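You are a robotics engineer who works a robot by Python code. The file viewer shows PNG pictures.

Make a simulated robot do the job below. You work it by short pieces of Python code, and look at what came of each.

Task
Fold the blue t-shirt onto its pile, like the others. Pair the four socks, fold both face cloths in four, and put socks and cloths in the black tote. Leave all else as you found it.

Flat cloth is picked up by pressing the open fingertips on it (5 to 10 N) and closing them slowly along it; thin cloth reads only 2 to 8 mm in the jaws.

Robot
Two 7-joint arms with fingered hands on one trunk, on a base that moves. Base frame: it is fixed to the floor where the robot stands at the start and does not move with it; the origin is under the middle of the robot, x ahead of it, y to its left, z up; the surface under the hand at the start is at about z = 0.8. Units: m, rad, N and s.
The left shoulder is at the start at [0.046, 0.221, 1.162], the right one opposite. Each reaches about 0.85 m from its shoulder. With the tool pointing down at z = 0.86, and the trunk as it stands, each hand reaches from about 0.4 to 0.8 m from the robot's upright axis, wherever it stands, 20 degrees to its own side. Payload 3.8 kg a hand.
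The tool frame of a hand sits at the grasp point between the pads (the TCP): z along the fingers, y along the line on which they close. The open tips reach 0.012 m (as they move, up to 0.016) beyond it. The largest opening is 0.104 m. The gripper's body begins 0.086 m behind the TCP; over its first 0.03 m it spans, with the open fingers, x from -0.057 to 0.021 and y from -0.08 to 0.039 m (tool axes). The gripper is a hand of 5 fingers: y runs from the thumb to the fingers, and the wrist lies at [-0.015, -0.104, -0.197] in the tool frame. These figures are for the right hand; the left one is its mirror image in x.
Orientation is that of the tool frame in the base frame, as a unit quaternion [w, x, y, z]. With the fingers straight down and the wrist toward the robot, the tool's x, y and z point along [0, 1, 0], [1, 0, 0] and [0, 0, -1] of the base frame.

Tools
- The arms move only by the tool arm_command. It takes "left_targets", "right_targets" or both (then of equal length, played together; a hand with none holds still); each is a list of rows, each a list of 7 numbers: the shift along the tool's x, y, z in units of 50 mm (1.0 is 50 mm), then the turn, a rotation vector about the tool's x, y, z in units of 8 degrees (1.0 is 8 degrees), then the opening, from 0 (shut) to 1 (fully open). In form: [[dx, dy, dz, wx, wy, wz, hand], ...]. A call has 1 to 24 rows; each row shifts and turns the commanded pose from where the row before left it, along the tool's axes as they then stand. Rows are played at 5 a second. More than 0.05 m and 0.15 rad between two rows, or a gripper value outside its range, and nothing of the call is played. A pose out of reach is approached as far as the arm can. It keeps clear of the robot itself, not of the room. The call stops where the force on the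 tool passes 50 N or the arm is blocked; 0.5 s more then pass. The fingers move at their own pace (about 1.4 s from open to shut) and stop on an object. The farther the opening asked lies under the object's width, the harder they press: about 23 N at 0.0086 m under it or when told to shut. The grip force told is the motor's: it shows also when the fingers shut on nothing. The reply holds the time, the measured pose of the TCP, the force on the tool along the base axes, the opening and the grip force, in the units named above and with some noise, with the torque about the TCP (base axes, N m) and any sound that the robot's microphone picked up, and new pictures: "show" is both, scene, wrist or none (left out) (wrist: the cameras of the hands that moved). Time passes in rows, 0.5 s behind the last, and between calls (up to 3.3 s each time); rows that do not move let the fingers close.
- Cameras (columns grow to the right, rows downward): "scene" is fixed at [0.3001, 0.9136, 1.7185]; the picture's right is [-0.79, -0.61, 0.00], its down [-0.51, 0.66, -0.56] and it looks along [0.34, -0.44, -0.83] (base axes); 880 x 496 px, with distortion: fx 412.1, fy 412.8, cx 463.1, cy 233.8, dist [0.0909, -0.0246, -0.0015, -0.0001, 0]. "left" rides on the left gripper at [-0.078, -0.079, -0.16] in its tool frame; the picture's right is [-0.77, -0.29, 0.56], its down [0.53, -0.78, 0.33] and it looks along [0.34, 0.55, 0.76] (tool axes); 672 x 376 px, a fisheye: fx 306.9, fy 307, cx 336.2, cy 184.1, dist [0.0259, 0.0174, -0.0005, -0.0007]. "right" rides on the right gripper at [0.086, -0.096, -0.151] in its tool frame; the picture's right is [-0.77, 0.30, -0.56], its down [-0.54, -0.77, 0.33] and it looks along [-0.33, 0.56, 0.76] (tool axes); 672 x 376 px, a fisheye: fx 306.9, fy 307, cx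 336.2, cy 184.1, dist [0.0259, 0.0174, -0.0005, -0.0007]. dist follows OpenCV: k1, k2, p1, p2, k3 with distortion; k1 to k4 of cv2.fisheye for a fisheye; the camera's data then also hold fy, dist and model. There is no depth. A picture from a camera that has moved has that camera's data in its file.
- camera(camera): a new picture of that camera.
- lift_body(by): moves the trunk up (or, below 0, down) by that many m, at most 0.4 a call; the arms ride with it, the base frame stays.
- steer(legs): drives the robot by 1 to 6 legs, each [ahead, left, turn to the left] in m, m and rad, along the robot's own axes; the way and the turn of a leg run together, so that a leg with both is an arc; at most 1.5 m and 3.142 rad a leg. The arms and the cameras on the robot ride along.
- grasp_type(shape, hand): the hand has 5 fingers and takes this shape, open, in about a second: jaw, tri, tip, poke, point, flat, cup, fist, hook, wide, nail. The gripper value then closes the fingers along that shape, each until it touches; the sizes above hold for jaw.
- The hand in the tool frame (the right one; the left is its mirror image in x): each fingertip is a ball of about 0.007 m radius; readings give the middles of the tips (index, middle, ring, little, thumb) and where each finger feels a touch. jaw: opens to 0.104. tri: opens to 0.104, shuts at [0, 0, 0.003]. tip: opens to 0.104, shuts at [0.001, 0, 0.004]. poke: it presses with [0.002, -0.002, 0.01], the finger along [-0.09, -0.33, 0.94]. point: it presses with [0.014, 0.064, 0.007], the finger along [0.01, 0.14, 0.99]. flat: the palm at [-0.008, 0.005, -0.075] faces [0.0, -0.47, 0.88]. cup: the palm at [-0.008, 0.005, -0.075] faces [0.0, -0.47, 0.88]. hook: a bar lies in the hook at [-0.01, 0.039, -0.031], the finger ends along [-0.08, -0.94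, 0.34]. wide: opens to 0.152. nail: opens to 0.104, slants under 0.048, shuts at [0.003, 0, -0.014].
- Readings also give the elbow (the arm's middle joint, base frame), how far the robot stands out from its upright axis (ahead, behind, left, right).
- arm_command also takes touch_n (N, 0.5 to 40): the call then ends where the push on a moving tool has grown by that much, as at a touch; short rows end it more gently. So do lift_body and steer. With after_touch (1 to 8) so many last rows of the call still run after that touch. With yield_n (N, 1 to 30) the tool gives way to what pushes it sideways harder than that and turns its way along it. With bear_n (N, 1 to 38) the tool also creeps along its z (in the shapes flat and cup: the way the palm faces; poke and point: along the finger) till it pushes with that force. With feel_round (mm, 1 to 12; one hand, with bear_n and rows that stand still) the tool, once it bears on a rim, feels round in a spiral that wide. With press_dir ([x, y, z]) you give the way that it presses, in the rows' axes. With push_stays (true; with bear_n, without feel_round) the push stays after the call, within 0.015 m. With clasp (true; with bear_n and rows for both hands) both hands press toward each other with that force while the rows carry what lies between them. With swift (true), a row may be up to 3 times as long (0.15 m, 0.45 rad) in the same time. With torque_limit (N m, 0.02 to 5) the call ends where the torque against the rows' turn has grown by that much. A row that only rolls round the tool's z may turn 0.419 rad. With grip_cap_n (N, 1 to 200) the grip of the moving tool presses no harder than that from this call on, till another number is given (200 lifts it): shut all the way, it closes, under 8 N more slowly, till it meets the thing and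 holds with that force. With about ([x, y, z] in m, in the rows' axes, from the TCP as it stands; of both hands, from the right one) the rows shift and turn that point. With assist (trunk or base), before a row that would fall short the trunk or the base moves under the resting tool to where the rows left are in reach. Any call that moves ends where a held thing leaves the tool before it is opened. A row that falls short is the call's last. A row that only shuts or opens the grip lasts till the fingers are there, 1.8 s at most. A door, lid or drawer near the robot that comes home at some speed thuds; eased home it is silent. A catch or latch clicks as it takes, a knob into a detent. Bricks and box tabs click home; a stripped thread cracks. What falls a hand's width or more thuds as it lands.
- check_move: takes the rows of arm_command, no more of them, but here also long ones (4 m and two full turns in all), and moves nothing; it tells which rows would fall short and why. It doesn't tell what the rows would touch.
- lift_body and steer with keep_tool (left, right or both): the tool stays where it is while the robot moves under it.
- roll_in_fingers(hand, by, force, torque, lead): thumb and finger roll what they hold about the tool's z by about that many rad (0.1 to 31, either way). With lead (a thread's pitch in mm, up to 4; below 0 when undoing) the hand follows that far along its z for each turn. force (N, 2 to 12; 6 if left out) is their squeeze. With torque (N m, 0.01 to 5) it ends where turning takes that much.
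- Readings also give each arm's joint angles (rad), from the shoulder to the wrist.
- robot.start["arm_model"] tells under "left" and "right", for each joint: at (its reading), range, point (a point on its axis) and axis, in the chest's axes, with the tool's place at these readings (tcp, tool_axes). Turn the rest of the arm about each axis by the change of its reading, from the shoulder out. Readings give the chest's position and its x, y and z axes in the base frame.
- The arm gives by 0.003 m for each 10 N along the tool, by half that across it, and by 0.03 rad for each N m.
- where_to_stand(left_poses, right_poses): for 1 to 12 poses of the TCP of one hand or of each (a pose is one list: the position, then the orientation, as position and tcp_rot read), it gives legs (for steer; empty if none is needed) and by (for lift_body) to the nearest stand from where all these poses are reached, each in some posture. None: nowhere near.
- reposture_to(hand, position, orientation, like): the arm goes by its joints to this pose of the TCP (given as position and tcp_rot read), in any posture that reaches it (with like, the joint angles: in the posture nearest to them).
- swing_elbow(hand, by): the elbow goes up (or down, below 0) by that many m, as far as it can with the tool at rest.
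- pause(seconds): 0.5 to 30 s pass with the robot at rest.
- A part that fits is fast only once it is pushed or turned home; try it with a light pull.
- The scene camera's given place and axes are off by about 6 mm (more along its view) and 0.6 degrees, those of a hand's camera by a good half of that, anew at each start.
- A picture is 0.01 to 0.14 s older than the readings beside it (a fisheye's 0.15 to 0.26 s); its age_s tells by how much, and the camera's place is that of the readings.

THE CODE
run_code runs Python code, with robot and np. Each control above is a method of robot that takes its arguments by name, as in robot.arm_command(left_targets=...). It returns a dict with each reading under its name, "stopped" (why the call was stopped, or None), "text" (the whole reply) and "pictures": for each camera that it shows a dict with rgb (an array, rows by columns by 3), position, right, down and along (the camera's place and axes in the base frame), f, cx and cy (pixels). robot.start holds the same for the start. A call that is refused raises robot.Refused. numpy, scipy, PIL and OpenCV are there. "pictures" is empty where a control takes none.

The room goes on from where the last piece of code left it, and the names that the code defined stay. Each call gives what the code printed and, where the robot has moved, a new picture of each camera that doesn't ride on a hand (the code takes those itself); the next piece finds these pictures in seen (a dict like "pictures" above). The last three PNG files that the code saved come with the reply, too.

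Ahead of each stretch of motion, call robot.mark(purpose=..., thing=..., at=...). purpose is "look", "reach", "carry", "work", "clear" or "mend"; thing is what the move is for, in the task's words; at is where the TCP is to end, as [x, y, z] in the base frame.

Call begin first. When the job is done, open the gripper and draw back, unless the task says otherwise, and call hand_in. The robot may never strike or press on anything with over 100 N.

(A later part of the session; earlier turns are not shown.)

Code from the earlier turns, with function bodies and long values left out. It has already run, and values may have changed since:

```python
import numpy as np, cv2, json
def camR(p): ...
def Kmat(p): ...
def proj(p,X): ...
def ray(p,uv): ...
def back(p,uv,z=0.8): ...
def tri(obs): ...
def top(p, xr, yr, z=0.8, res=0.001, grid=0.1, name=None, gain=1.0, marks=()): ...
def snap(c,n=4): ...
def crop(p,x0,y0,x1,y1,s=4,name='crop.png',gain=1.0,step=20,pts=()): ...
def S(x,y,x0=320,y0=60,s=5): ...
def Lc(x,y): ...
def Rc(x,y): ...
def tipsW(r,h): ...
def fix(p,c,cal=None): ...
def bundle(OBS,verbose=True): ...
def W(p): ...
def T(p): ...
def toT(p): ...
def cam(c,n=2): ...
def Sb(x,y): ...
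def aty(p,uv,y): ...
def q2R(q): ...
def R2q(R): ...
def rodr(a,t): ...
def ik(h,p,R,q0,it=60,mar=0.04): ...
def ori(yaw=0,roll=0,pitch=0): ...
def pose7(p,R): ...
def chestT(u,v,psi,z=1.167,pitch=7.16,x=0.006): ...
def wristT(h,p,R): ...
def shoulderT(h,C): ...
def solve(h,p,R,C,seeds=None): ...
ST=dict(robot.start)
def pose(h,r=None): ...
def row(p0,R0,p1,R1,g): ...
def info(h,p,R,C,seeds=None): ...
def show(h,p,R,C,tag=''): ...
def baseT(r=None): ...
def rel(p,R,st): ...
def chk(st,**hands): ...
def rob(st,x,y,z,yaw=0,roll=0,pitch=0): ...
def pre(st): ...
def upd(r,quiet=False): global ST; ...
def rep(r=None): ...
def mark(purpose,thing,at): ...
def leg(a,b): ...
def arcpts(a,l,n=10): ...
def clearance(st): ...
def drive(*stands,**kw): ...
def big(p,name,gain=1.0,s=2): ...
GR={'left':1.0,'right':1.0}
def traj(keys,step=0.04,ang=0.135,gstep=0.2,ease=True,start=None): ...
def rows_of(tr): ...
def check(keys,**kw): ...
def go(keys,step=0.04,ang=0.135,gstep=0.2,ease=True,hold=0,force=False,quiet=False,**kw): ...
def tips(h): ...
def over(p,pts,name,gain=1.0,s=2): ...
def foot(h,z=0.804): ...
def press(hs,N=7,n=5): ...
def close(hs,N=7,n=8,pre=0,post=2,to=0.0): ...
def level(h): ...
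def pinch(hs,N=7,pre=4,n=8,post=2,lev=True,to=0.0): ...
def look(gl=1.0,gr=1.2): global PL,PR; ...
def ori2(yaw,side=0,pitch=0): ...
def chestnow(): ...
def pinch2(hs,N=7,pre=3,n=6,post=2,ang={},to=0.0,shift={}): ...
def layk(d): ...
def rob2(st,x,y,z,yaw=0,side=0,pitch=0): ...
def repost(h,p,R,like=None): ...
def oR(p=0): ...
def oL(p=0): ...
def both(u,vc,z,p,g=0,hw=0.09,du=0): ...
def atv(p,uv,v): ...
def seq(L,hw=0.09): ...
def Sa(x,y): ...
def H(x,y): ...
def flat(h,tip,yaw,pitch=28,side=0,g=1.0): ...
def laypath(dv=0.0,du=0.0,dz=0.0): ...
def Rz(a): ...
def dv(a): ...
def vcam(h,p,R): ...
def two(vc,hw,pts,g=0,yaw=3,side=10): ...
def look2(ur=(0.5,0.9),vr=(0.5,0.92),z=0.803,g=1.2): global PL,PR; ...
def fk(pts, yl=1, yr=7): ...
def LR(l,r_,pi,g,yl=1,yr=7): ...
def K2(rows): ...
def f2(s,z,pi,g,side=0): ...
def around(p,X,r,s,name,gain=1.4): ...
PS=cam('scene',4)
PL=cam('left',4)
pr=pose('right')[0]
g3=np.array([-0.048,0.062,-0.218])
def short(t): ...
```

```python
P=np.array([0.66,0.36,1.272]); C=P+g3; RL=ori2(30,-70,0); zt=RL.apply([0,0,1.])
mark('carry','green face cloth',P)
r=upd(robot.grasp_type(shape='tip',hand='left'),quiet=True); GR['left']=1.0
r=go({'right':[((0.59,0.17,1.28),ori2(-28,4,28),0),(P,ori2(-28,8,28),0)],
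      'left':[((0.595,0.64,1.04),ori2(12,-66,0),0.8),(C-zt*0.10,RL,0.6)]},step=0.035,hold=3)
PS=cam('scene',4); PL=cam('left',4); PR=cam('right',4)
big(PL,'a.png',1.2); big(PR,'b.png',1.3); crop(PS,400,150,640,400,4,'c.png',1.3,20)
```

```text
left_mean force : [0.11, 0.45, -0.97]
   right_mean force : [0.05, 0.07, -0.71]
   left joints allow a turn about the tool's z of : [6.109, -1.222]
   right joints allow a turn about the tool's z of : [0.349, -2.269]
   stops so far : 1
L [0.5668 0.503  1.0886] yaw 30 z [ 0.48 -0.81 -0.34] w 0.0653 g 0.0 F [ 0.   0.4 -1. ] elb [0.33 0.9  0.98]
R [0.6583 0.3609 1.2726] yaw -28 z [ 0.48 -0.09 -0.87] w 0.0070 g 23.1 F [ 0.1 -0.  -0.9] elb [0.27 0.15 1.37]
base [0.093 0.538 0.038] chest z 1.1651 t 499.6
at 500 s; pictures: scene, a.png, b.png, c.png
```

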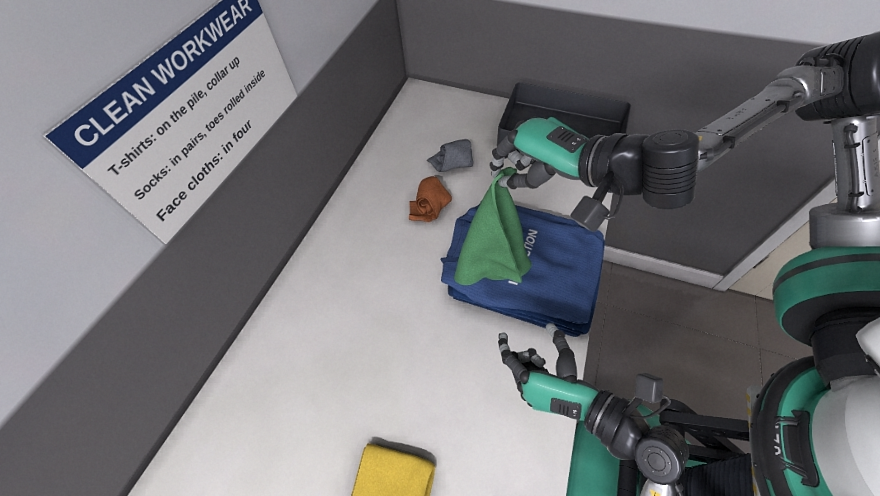

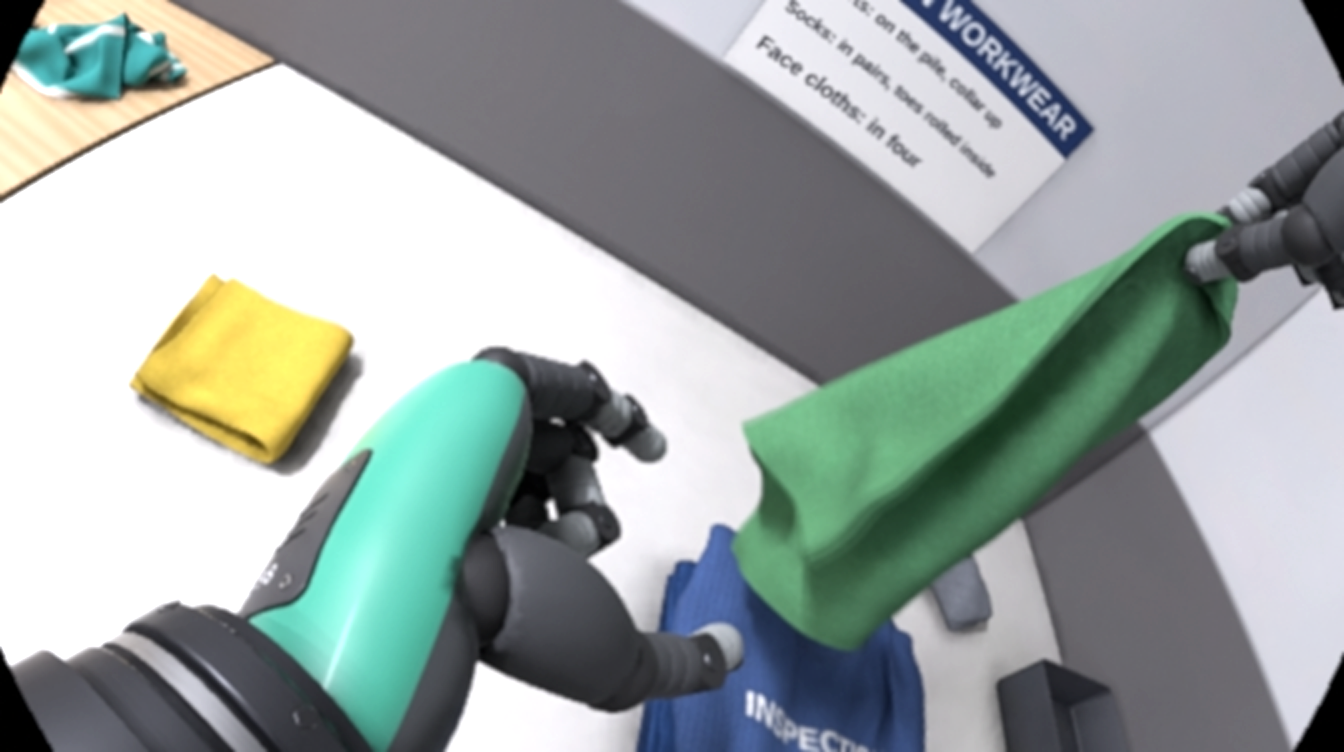

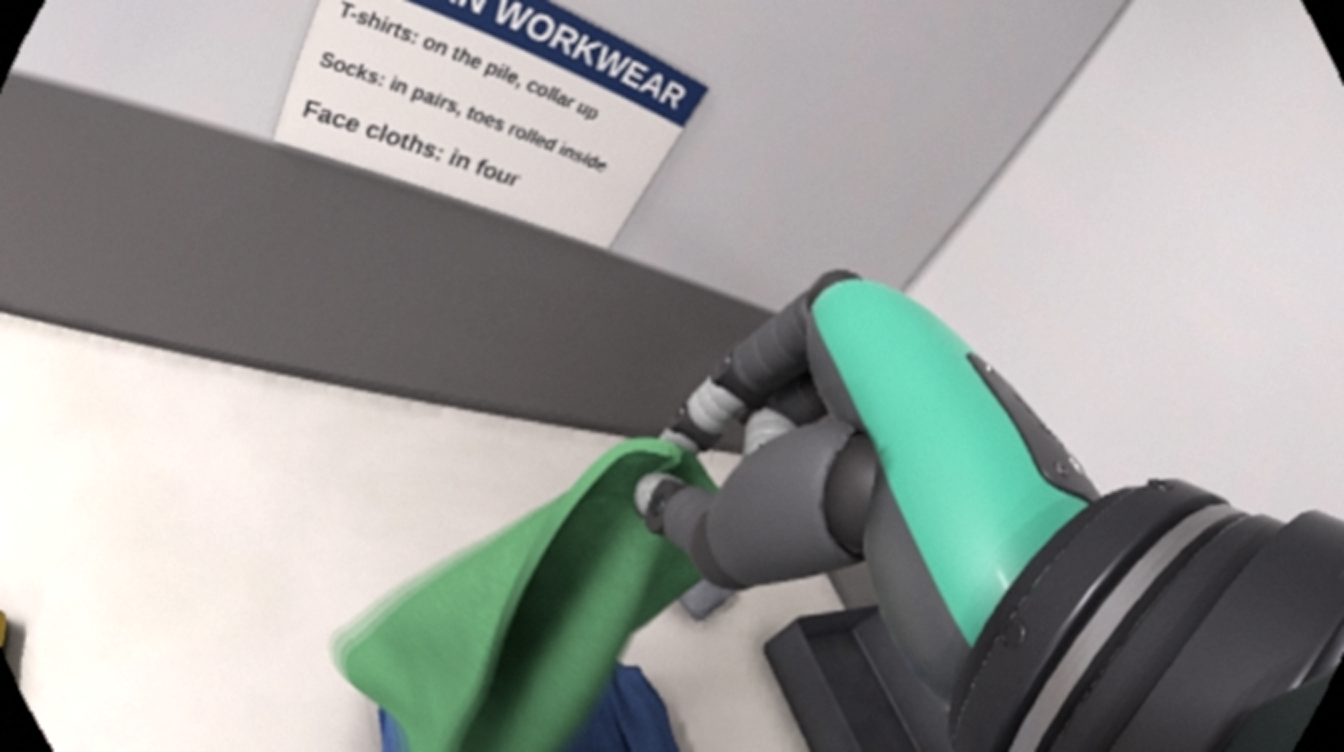

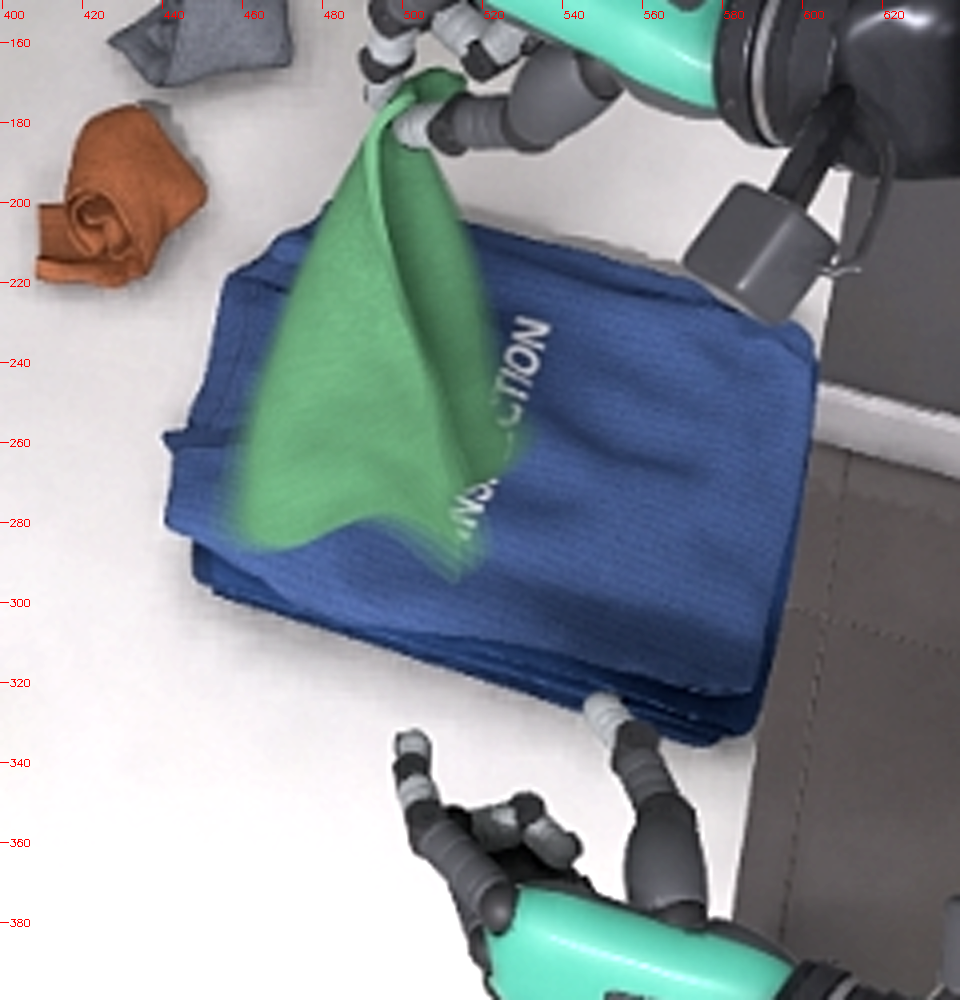

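```python
PS=cam('scene',3); PL=cam('left',3)
crop(PL,350,170,530,340,6,'a.png',1.3,10); crop(PS,440,220,570,350,7,'b.png',1.4,10)
for h in ('left','right'):
    t=tips(h)[[0,4]]; print(t.round(3),[proj(PS,x).round(1) for x in t],[proj(PL,x).round(1) for x in t])
```

```text
[[0.601 0.52  1.088]
 [0.535 0.48  1.087]] [array([503.7, 337.6]), array([550. , 327.4])] [array([322.6, 222.4]), array([358.2, 323.7])]
[[0.667 0.358 1.274]
 [0.655 0.364 1.269]] [array([498. , 175.5]), array([505.1, 182.8])] [array([600.5, 129.8]), array([601.2, 136.2])]
at 504 s; pictures: a.png, b.png
```

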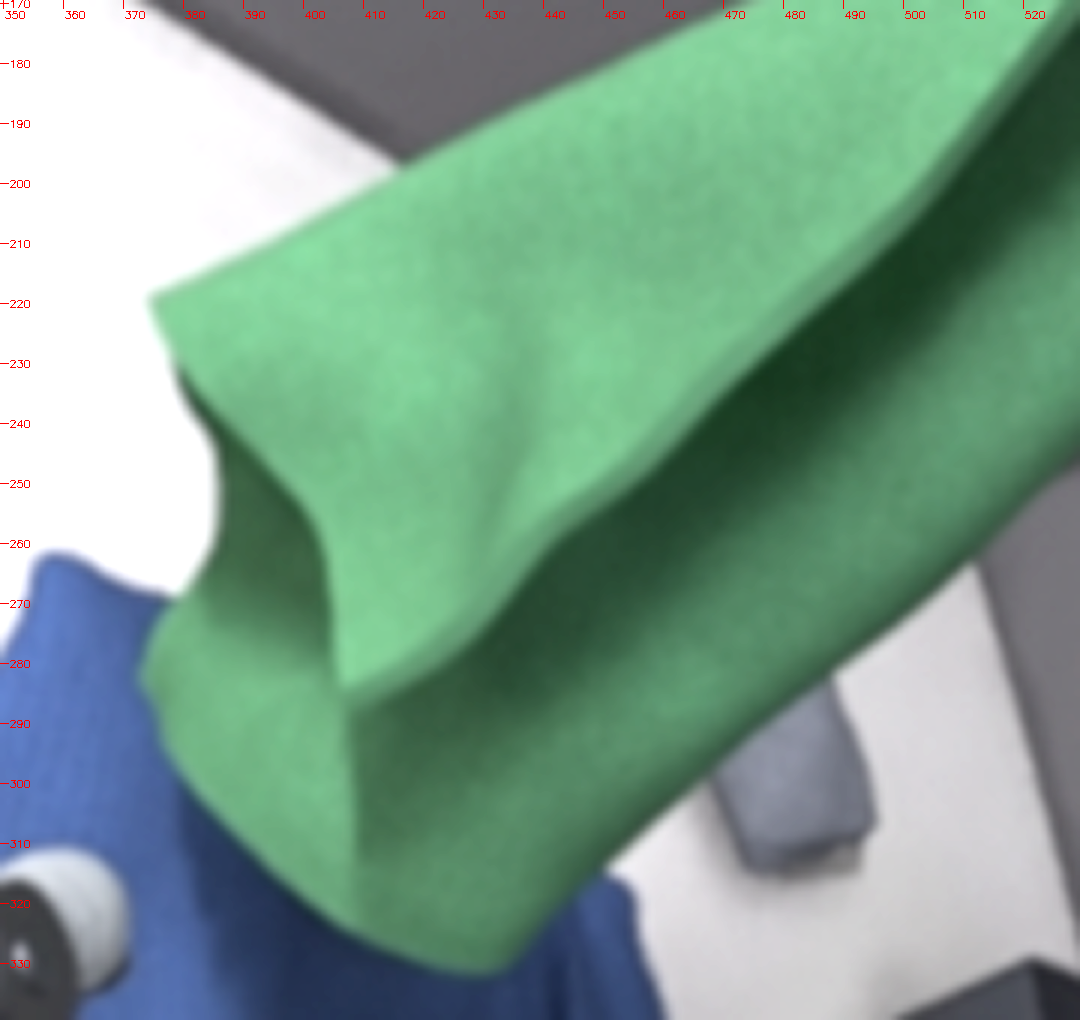

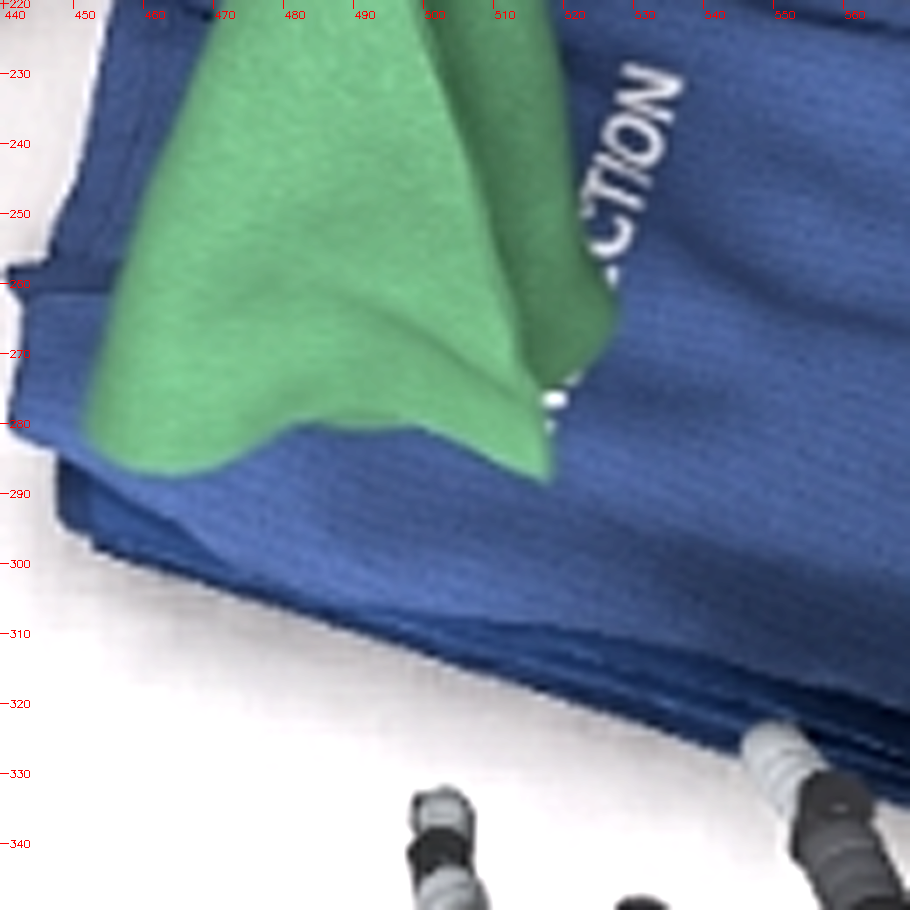

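```python
Q={}
for nm,a,b in [('G3',(517,288),(406,285)),('low1',(497,280.5),(403,260)),('low2',(480,280),(390,243)),('up1',(514.5,275),(440,258)),('up2',(512,262),(456,245)),('back',(528,266),(432,331))]:
    X,e=tri([(PS,a),(PL,b)]); Q[nm]=X; print(nm,X.round(3),np.linalg.norm(X-pose('right')[0]).round(3),np.round(e,1))
# epipolar search along the two edges
def match(uvL,poly):
    poly=np.array(poly,float); t=np.linspace(0,len(poly)-1,200); pts=np.stack([np.interp(t,range(len(poly)),poly[:,i]) for i in (0,1)],1)
    rs=[tri([(PS,p),(PL,uvL)]) for p in pts]; i=np.argmin([sum(r[1]) for r in rs]); return rs[i][0].round(3),np.round(rs[i][1],1),pts[i].round()
for uv in [(427,277),(440,258),(456,245),(480,222)]: print('up',match(uv,[(517,288),(517,280),(513,272),(511,258),(506,240),(500,220)]))
for uv in [(405,273),(403,260),(397,250)]: print('low',match(uv,[(517,288),(507,284),(497,280.5),(482,280),(470,286)]))
```

```text
G3 [0.603 0.418 1.066] 0.221 [0.6 1.1]
low1 [0.641 0.41  1.056] 0.223 [1.2 2.2]
low2 [0.673 0.413 1.04 ] 0.239 [2.2 3.7]
up1 [0.611 0.415 1.105] 0.182 [0. 0.]
up2 [0.622 0.402 1.118] 0.164 [1.8 3.4]
back [0.595 0.343 1.025] 0.256 [0.2 0.4]
up (array([0.607, 0.409, 1.083]), array([0., 0.]), array([516., 279.]))
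up (array([0.611, 0.415, 1.106]), array([0., 0.]), array([515., 275.]))
up (array([0.618, 0.411, 1.121]), array([0. , 0.1]), array([512., 267.]))
up (array([0.623, 0.411, 1.149]), array([0.1, 0.1]), array([511., 258.]))
low (array([0.631, 0.406, 1.05 ]), array([0., 0.]), array([502., 282.]))
low (array([0.65 , 0.406, 1.048]), array([0., 0.]), array([492., 280.]))
low (array([0.669, 0.406, 1.039]), array([0., 0.]), array([482., 280.]))
at 504 s; pictures: none, as the robot has not moved
```

```python
C=np.array([0.627,0.409,1.078]); RL=ori2(45,-72,0); zt=RL.apply([0,0,1.])
mark('reach','green face cloth',C)
r=go({'left':[(C-zt*0.05,ori2(42,-72,0),0.58),(C,RL,0.55)]},step=0.025,hold=1)
PS=cam('scene',3); PL=cam('left',3)
crop(PL,260,150,460,340,5,'a.png',1.3,10); crop(PS,440,220,570,350,7,'b.png',1.4,10)
```

```text
left joints allow a turn about the tool's z of : [4.363, -1.222]
   stops so far : 1
L [0.6268 0.4091 1.0776] yaw 45 z [ 0.67 -0.67 -0.32] w 0.0584 g 0.0 F [ 0.3  0.1 -1. ] elb [0.37 0.76 0.98]
R [0.6585 0.361  1.2724] yaw -28 z [ 0.48 -0.09 -0.87] w 0.0070 g 22.5 F [-0.   0.5 -1.1] elb [0.27 0.15 1.37]
base [0.093 0.538 0.038] chest z 1.1657 t 506.0
at 506 s; pictures: scene, a.png, b.png
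```

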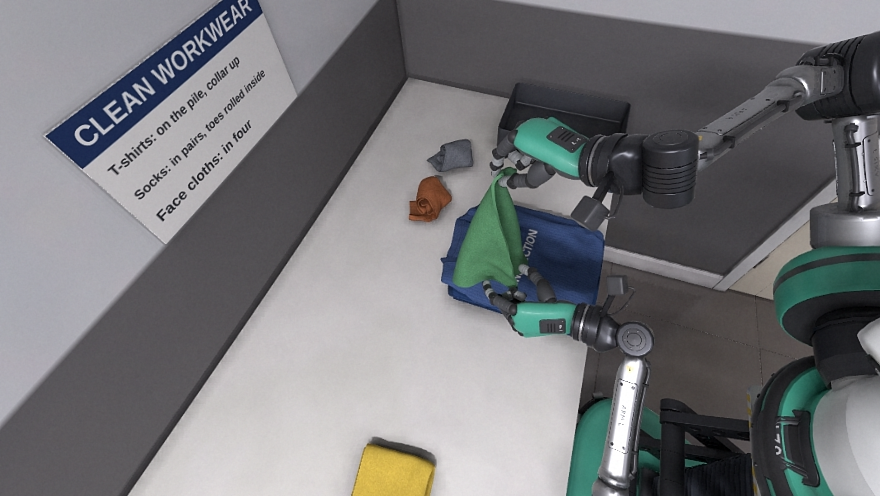

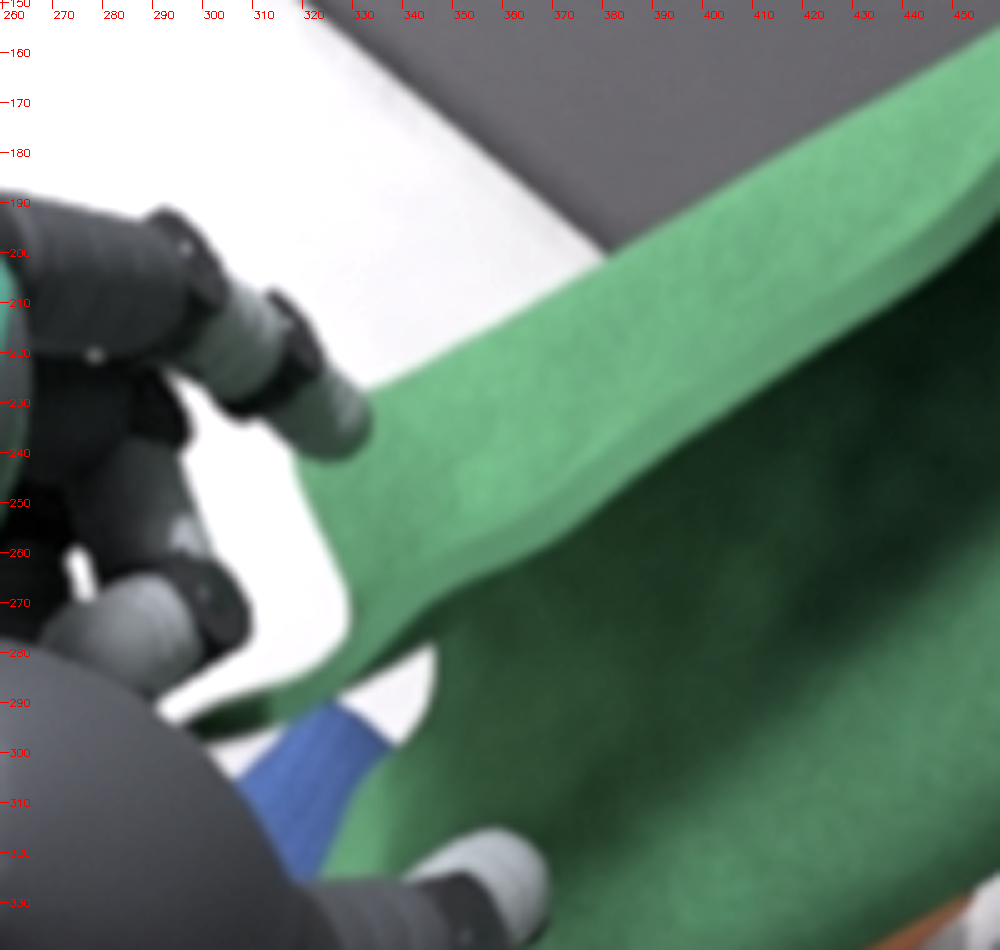

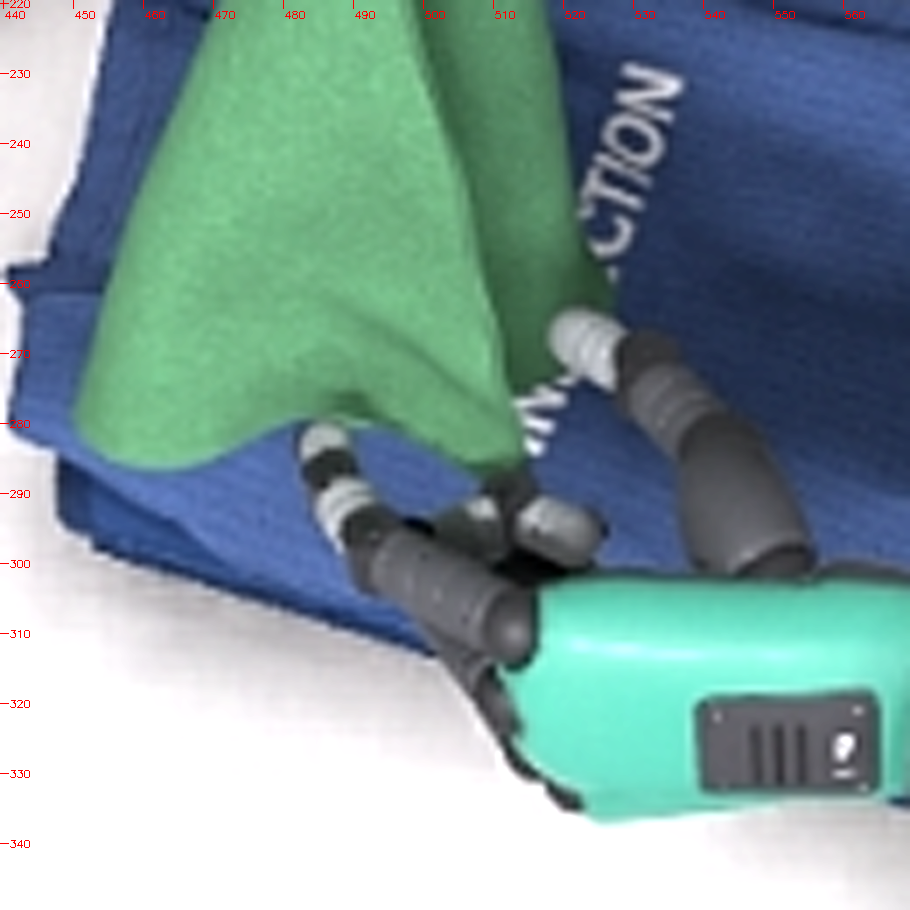

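```python
mark('reach','green face cloth',C)
r=go({'left':[(C,RL,0.0)]},gstep=0.14,hold=2,ease=False)
PS=cam('scene',2); PL=cam('left',2)
crop(PL,260,150,460,340,5,'a.png',1.3,10); crop(PS,440,220,570,350,7,'b.png',1.4,10)
```

```text
left_mean force : [0.24, 0.33, -0.73]
   right_mean force : [-0.05, 0.34, -0.82]
   left joints allow a turn about the tool's z of : [4.363, -1.222]
   stops so far : 1
L [0.6264 0.4088 1.0779] yaw 45 z [ 0.67 -0.67 -0.3 ] w 0.0000 g 0.0 F [ 0.4  0.3 -0.7] elb [0.37 0.77 0.98]
R [0.6584 0.361  1.2724] yaw -28 z [ 0.48 -0.09 -0.87] w 0.0070 g 22.4 F [ 0.3  0.1 -0.8] elb [0.27 0.15 1.37]
base [0.093 0.538 0.038] chest z 1.1657 t 508.1
at 508 s; pictures: scene, a.png, b.png
```

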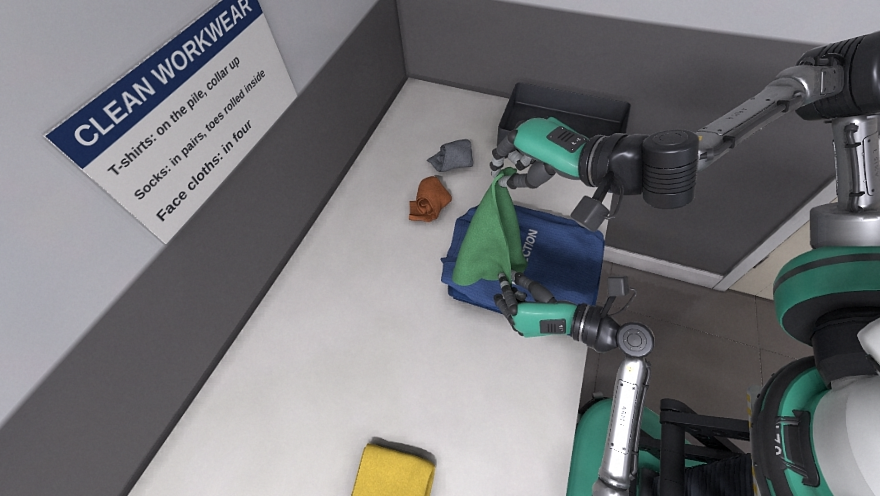

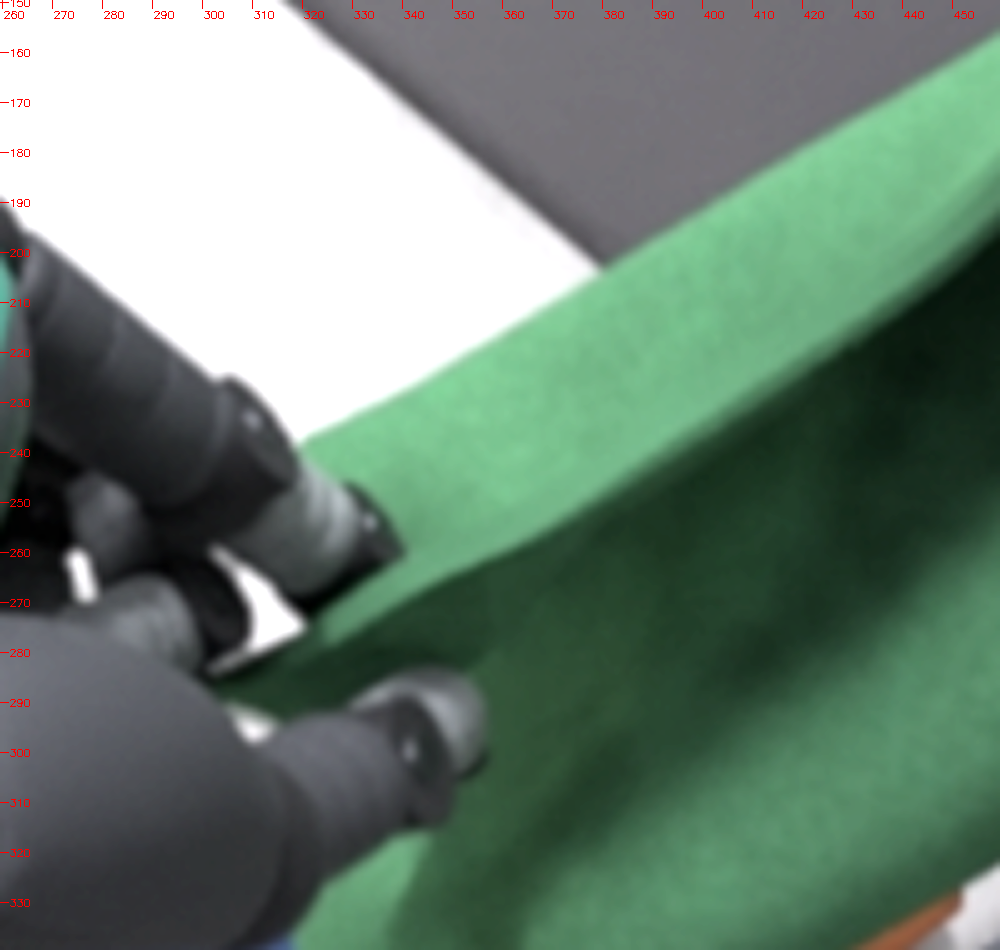

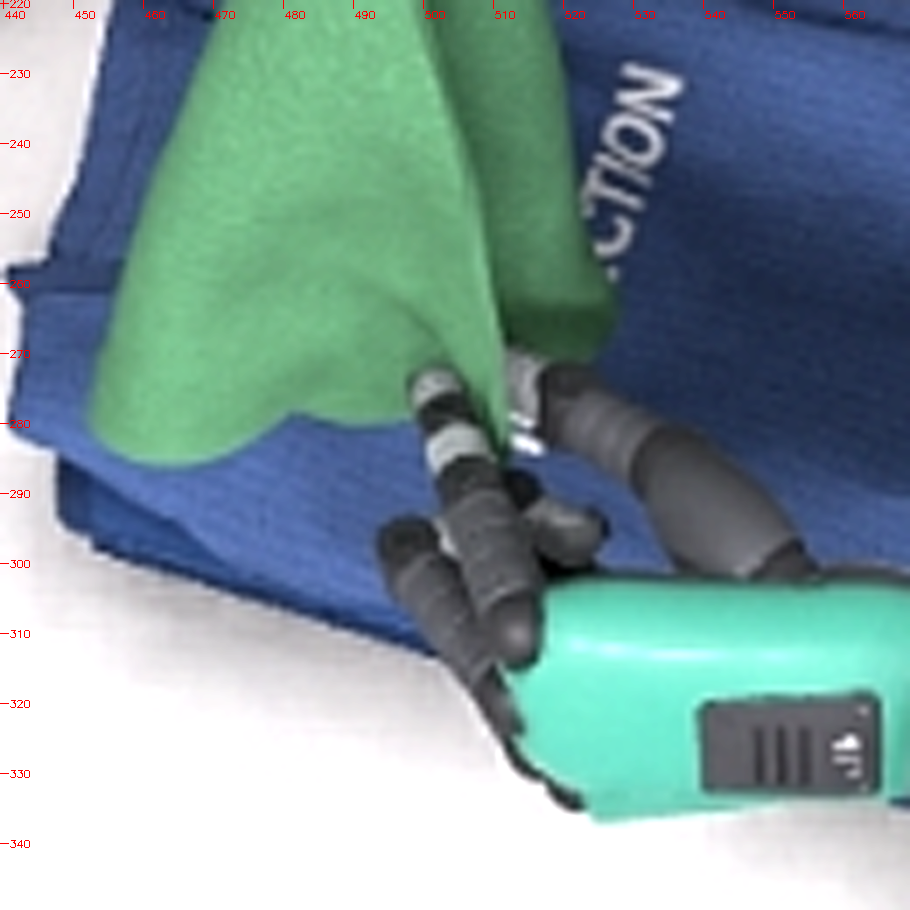

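```python
print(ST['left_fingertips'], ST['left_width'], ST['left_grip_force'])
r=robot.camera(camera='left'); print({k:v for k,v in r.items() if k.startswith('left') or k=='time_s'})
PL=cam('left',2); PS=cam('scene',2)
crop(PL,280,220,400,330,8,'a.png',1.8,10); crop(PS,480,250,540,310,14,'b.png',1.4,10)
```

```text
[[-0.0012, 0.0036, 0.0041], [0.0081, -0.004, -0.0467], [0.025, -0.0072, -0.0544], [0.0368, -0.008, -0.0609], [0.0003, -0.0133, 0.0037]] 0.0 0.0
{}
at 509 s; pictures: a.png, b.png
```

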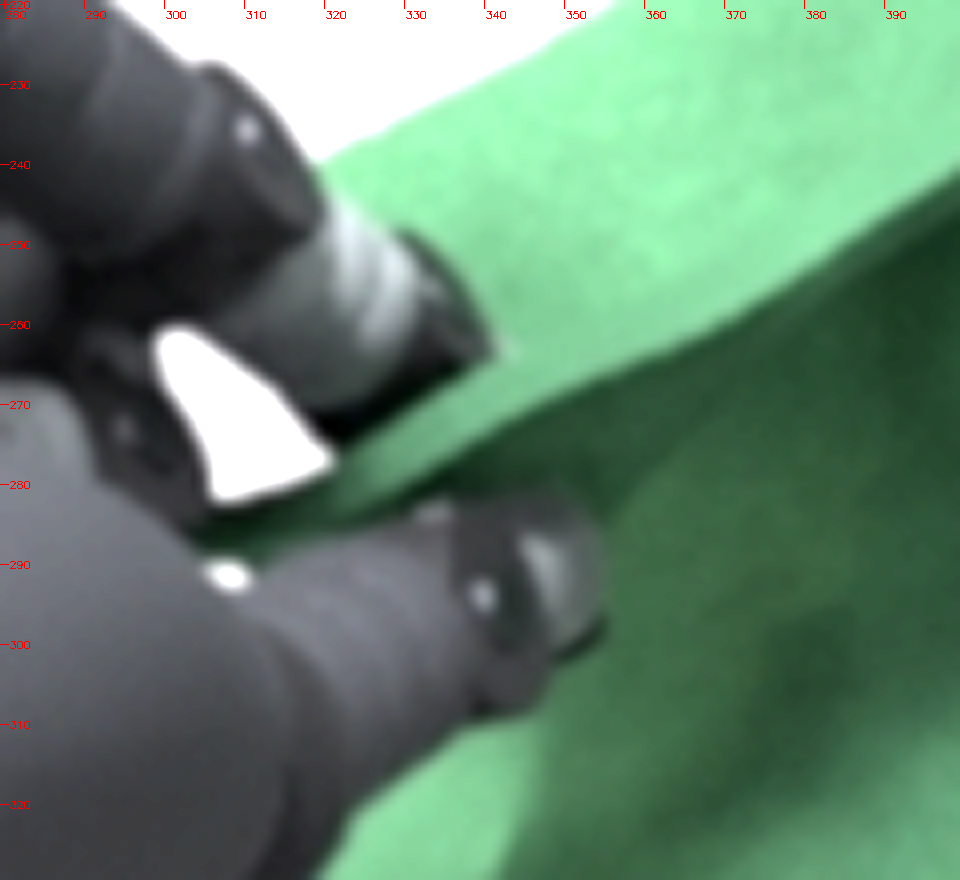

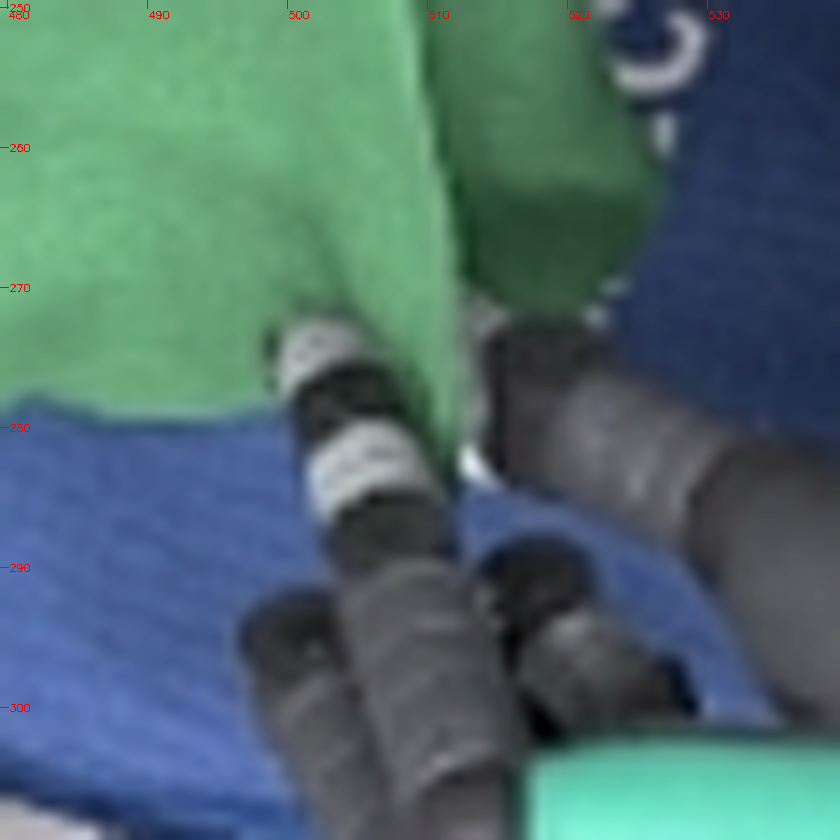

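```python
mark('work','green face cloth',(0.78,0.437,1.13))
r=go({'left':[((0.645,0.47,1.095),ori2(35,-62,4),0),((0.70,0.575,1.125),ori2(15,-40,14),0),((0.78,0.643,1.13),ori2(-3,-18,22),0)],
      'right':[((0.675,0.37,1.268),ori2(-24,11,28),0),((0.72,0.405,1.235),ori2(-12,16,26),0),((0.78,0.437,1.13),ori2(3,18,22),0)]},step=0.03,hold=2)
PS=cam('scene',2); PL=cam('left',2); PR=cam('right',2)
big(PL,'a.png',1.2); big(PR,'b.png',1.3); crop(PS,280,220,560,496,3,'c.png',1.3,20)
```

```text
left_mean force : [-0.15, 0.2, -0.3]
   right_mean force : [0.35, 0.15, -0.57]
   left joints allow a turn about the tool's z of : [1.571, -1.92]
   right joints allow a turn about the tool's z of : [0.524, -0.175]
   stops so far : 1
L [0.7803 0.6434 1.1298] yaw -3 z [ 0.34 -0.33 -0.88] w 0.0000 g 22.7 F [-0.4  0.3 -0.4] elb [0.39 0.91 1.11]
R [0.7801 0.4364 1.1308] yaw 3 z [ 0.34  0.32 -0.88] w 0.0070 g 22.7 F [-0.  -0.3 -0.6] elb [0.36 0.16 1.28]
base [0.093 0.538 0.038] chest z 1.1662 t 512.4
at 513 s; pictures: scene, a.png, b.png, c.png
```

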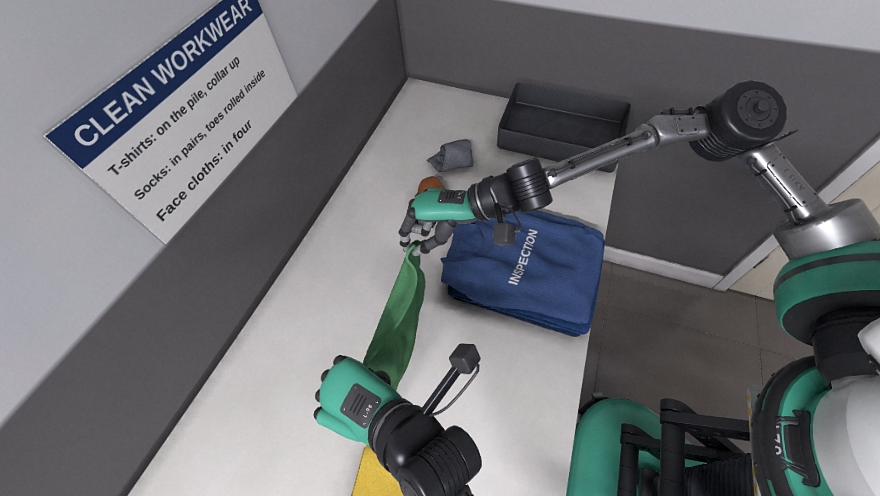

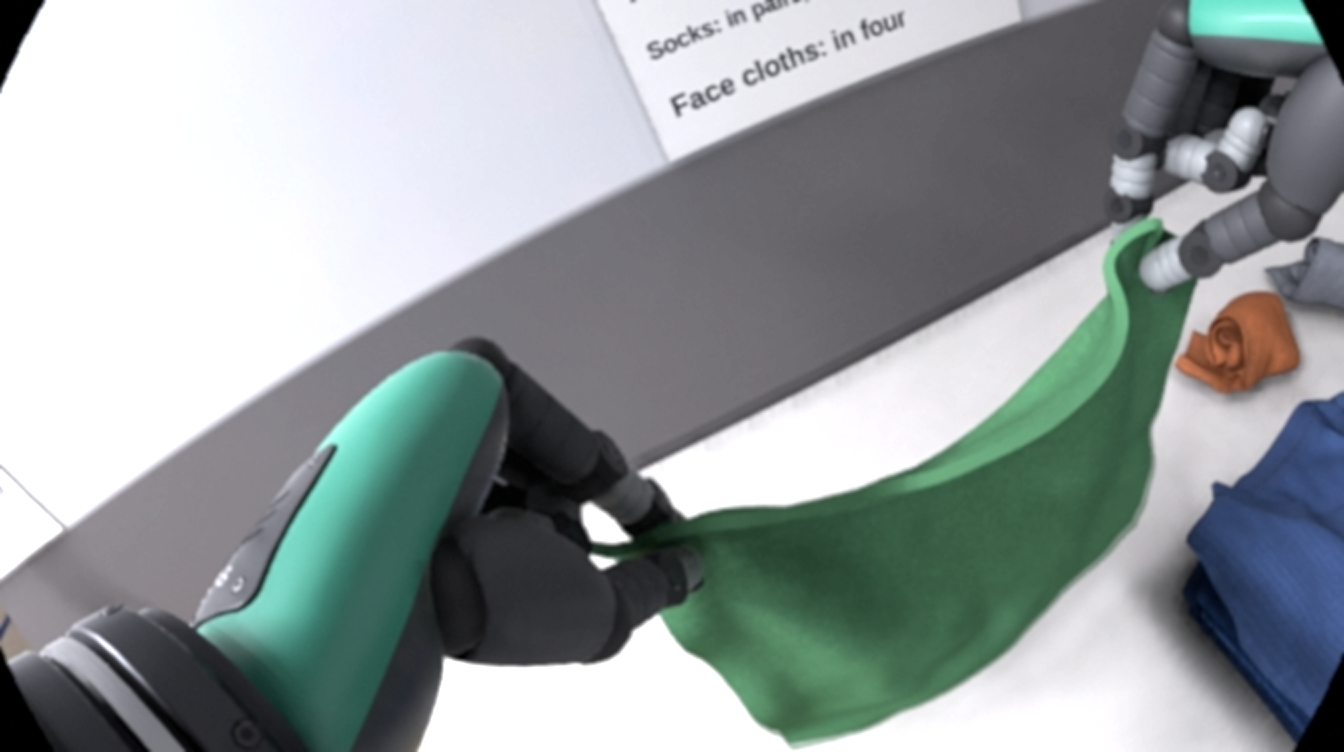

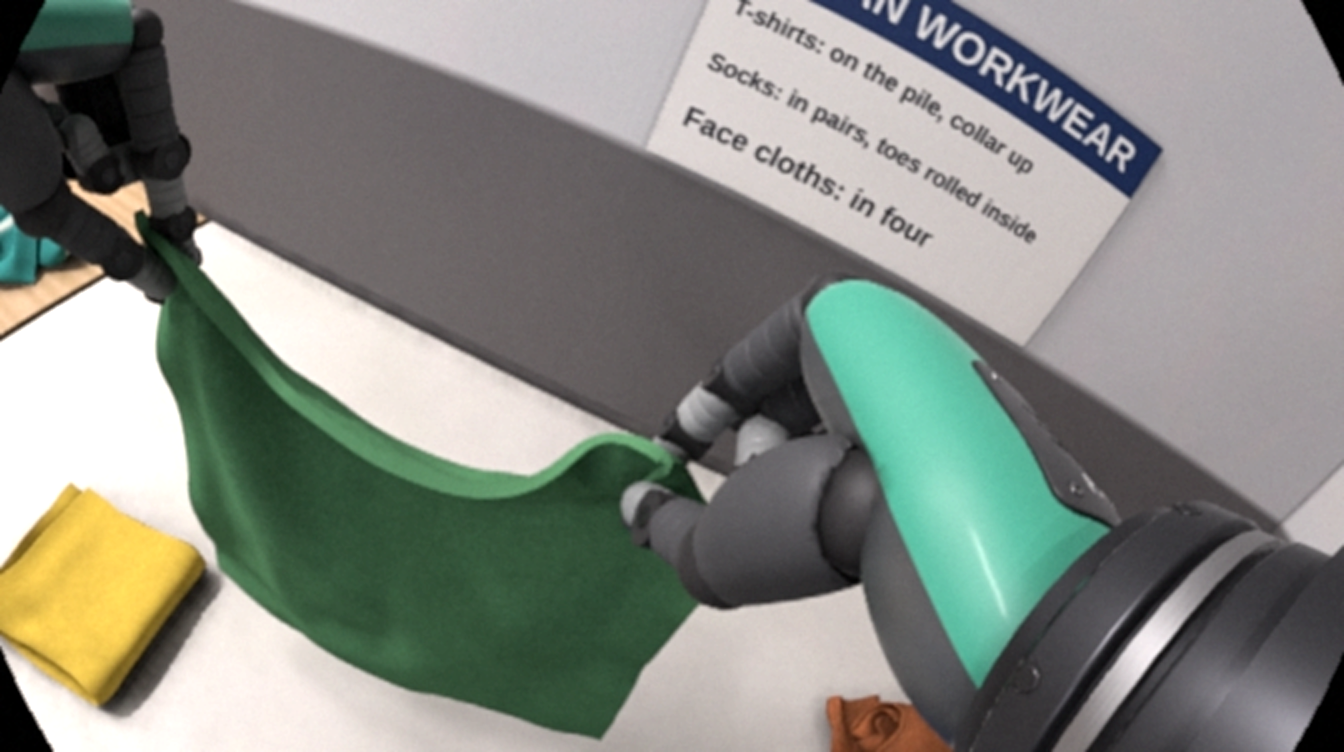

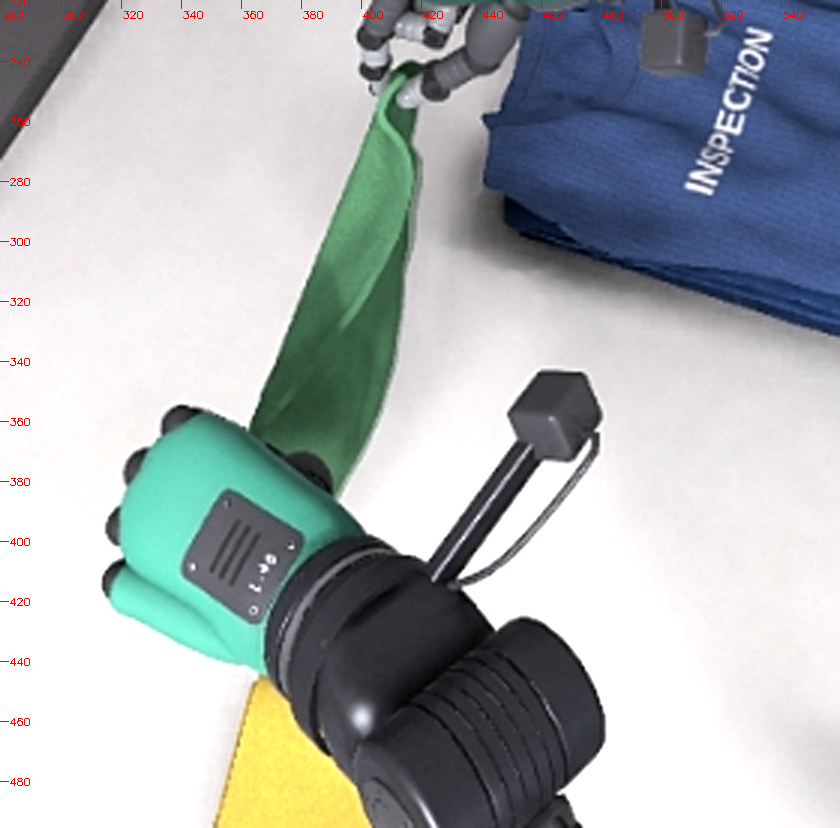

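```python
PL=cam('left',3); PR=cam('right',3)
big(PL,'a.png',1.3); big(PR,'b.png',1.5)
print(tri([(PL,(397,373)),(PR,(109,279))])); print(tri([(PL,(568,261)),(PR,(301,369))]))
lay=[(0.80,1.075,22),(0.765,1.025,20),(0.68,0.975,15),(0.58,0.925,10),(0.51,0.885,5)]
print(short(check(two(0.54,0.112,lay,side=14))[1]))
```

```text
(array([0.78341265, 0.6564586 , 0.88749929]), [2.2618488699862267, 2.161043479925205])
(array([0.80337148, 0.38129755, 0.8816546 ]), [2.6865451987643647, 2.871480170549763])
every row is in reach
at 516 s; pictures: scene, a.png, b.png
```

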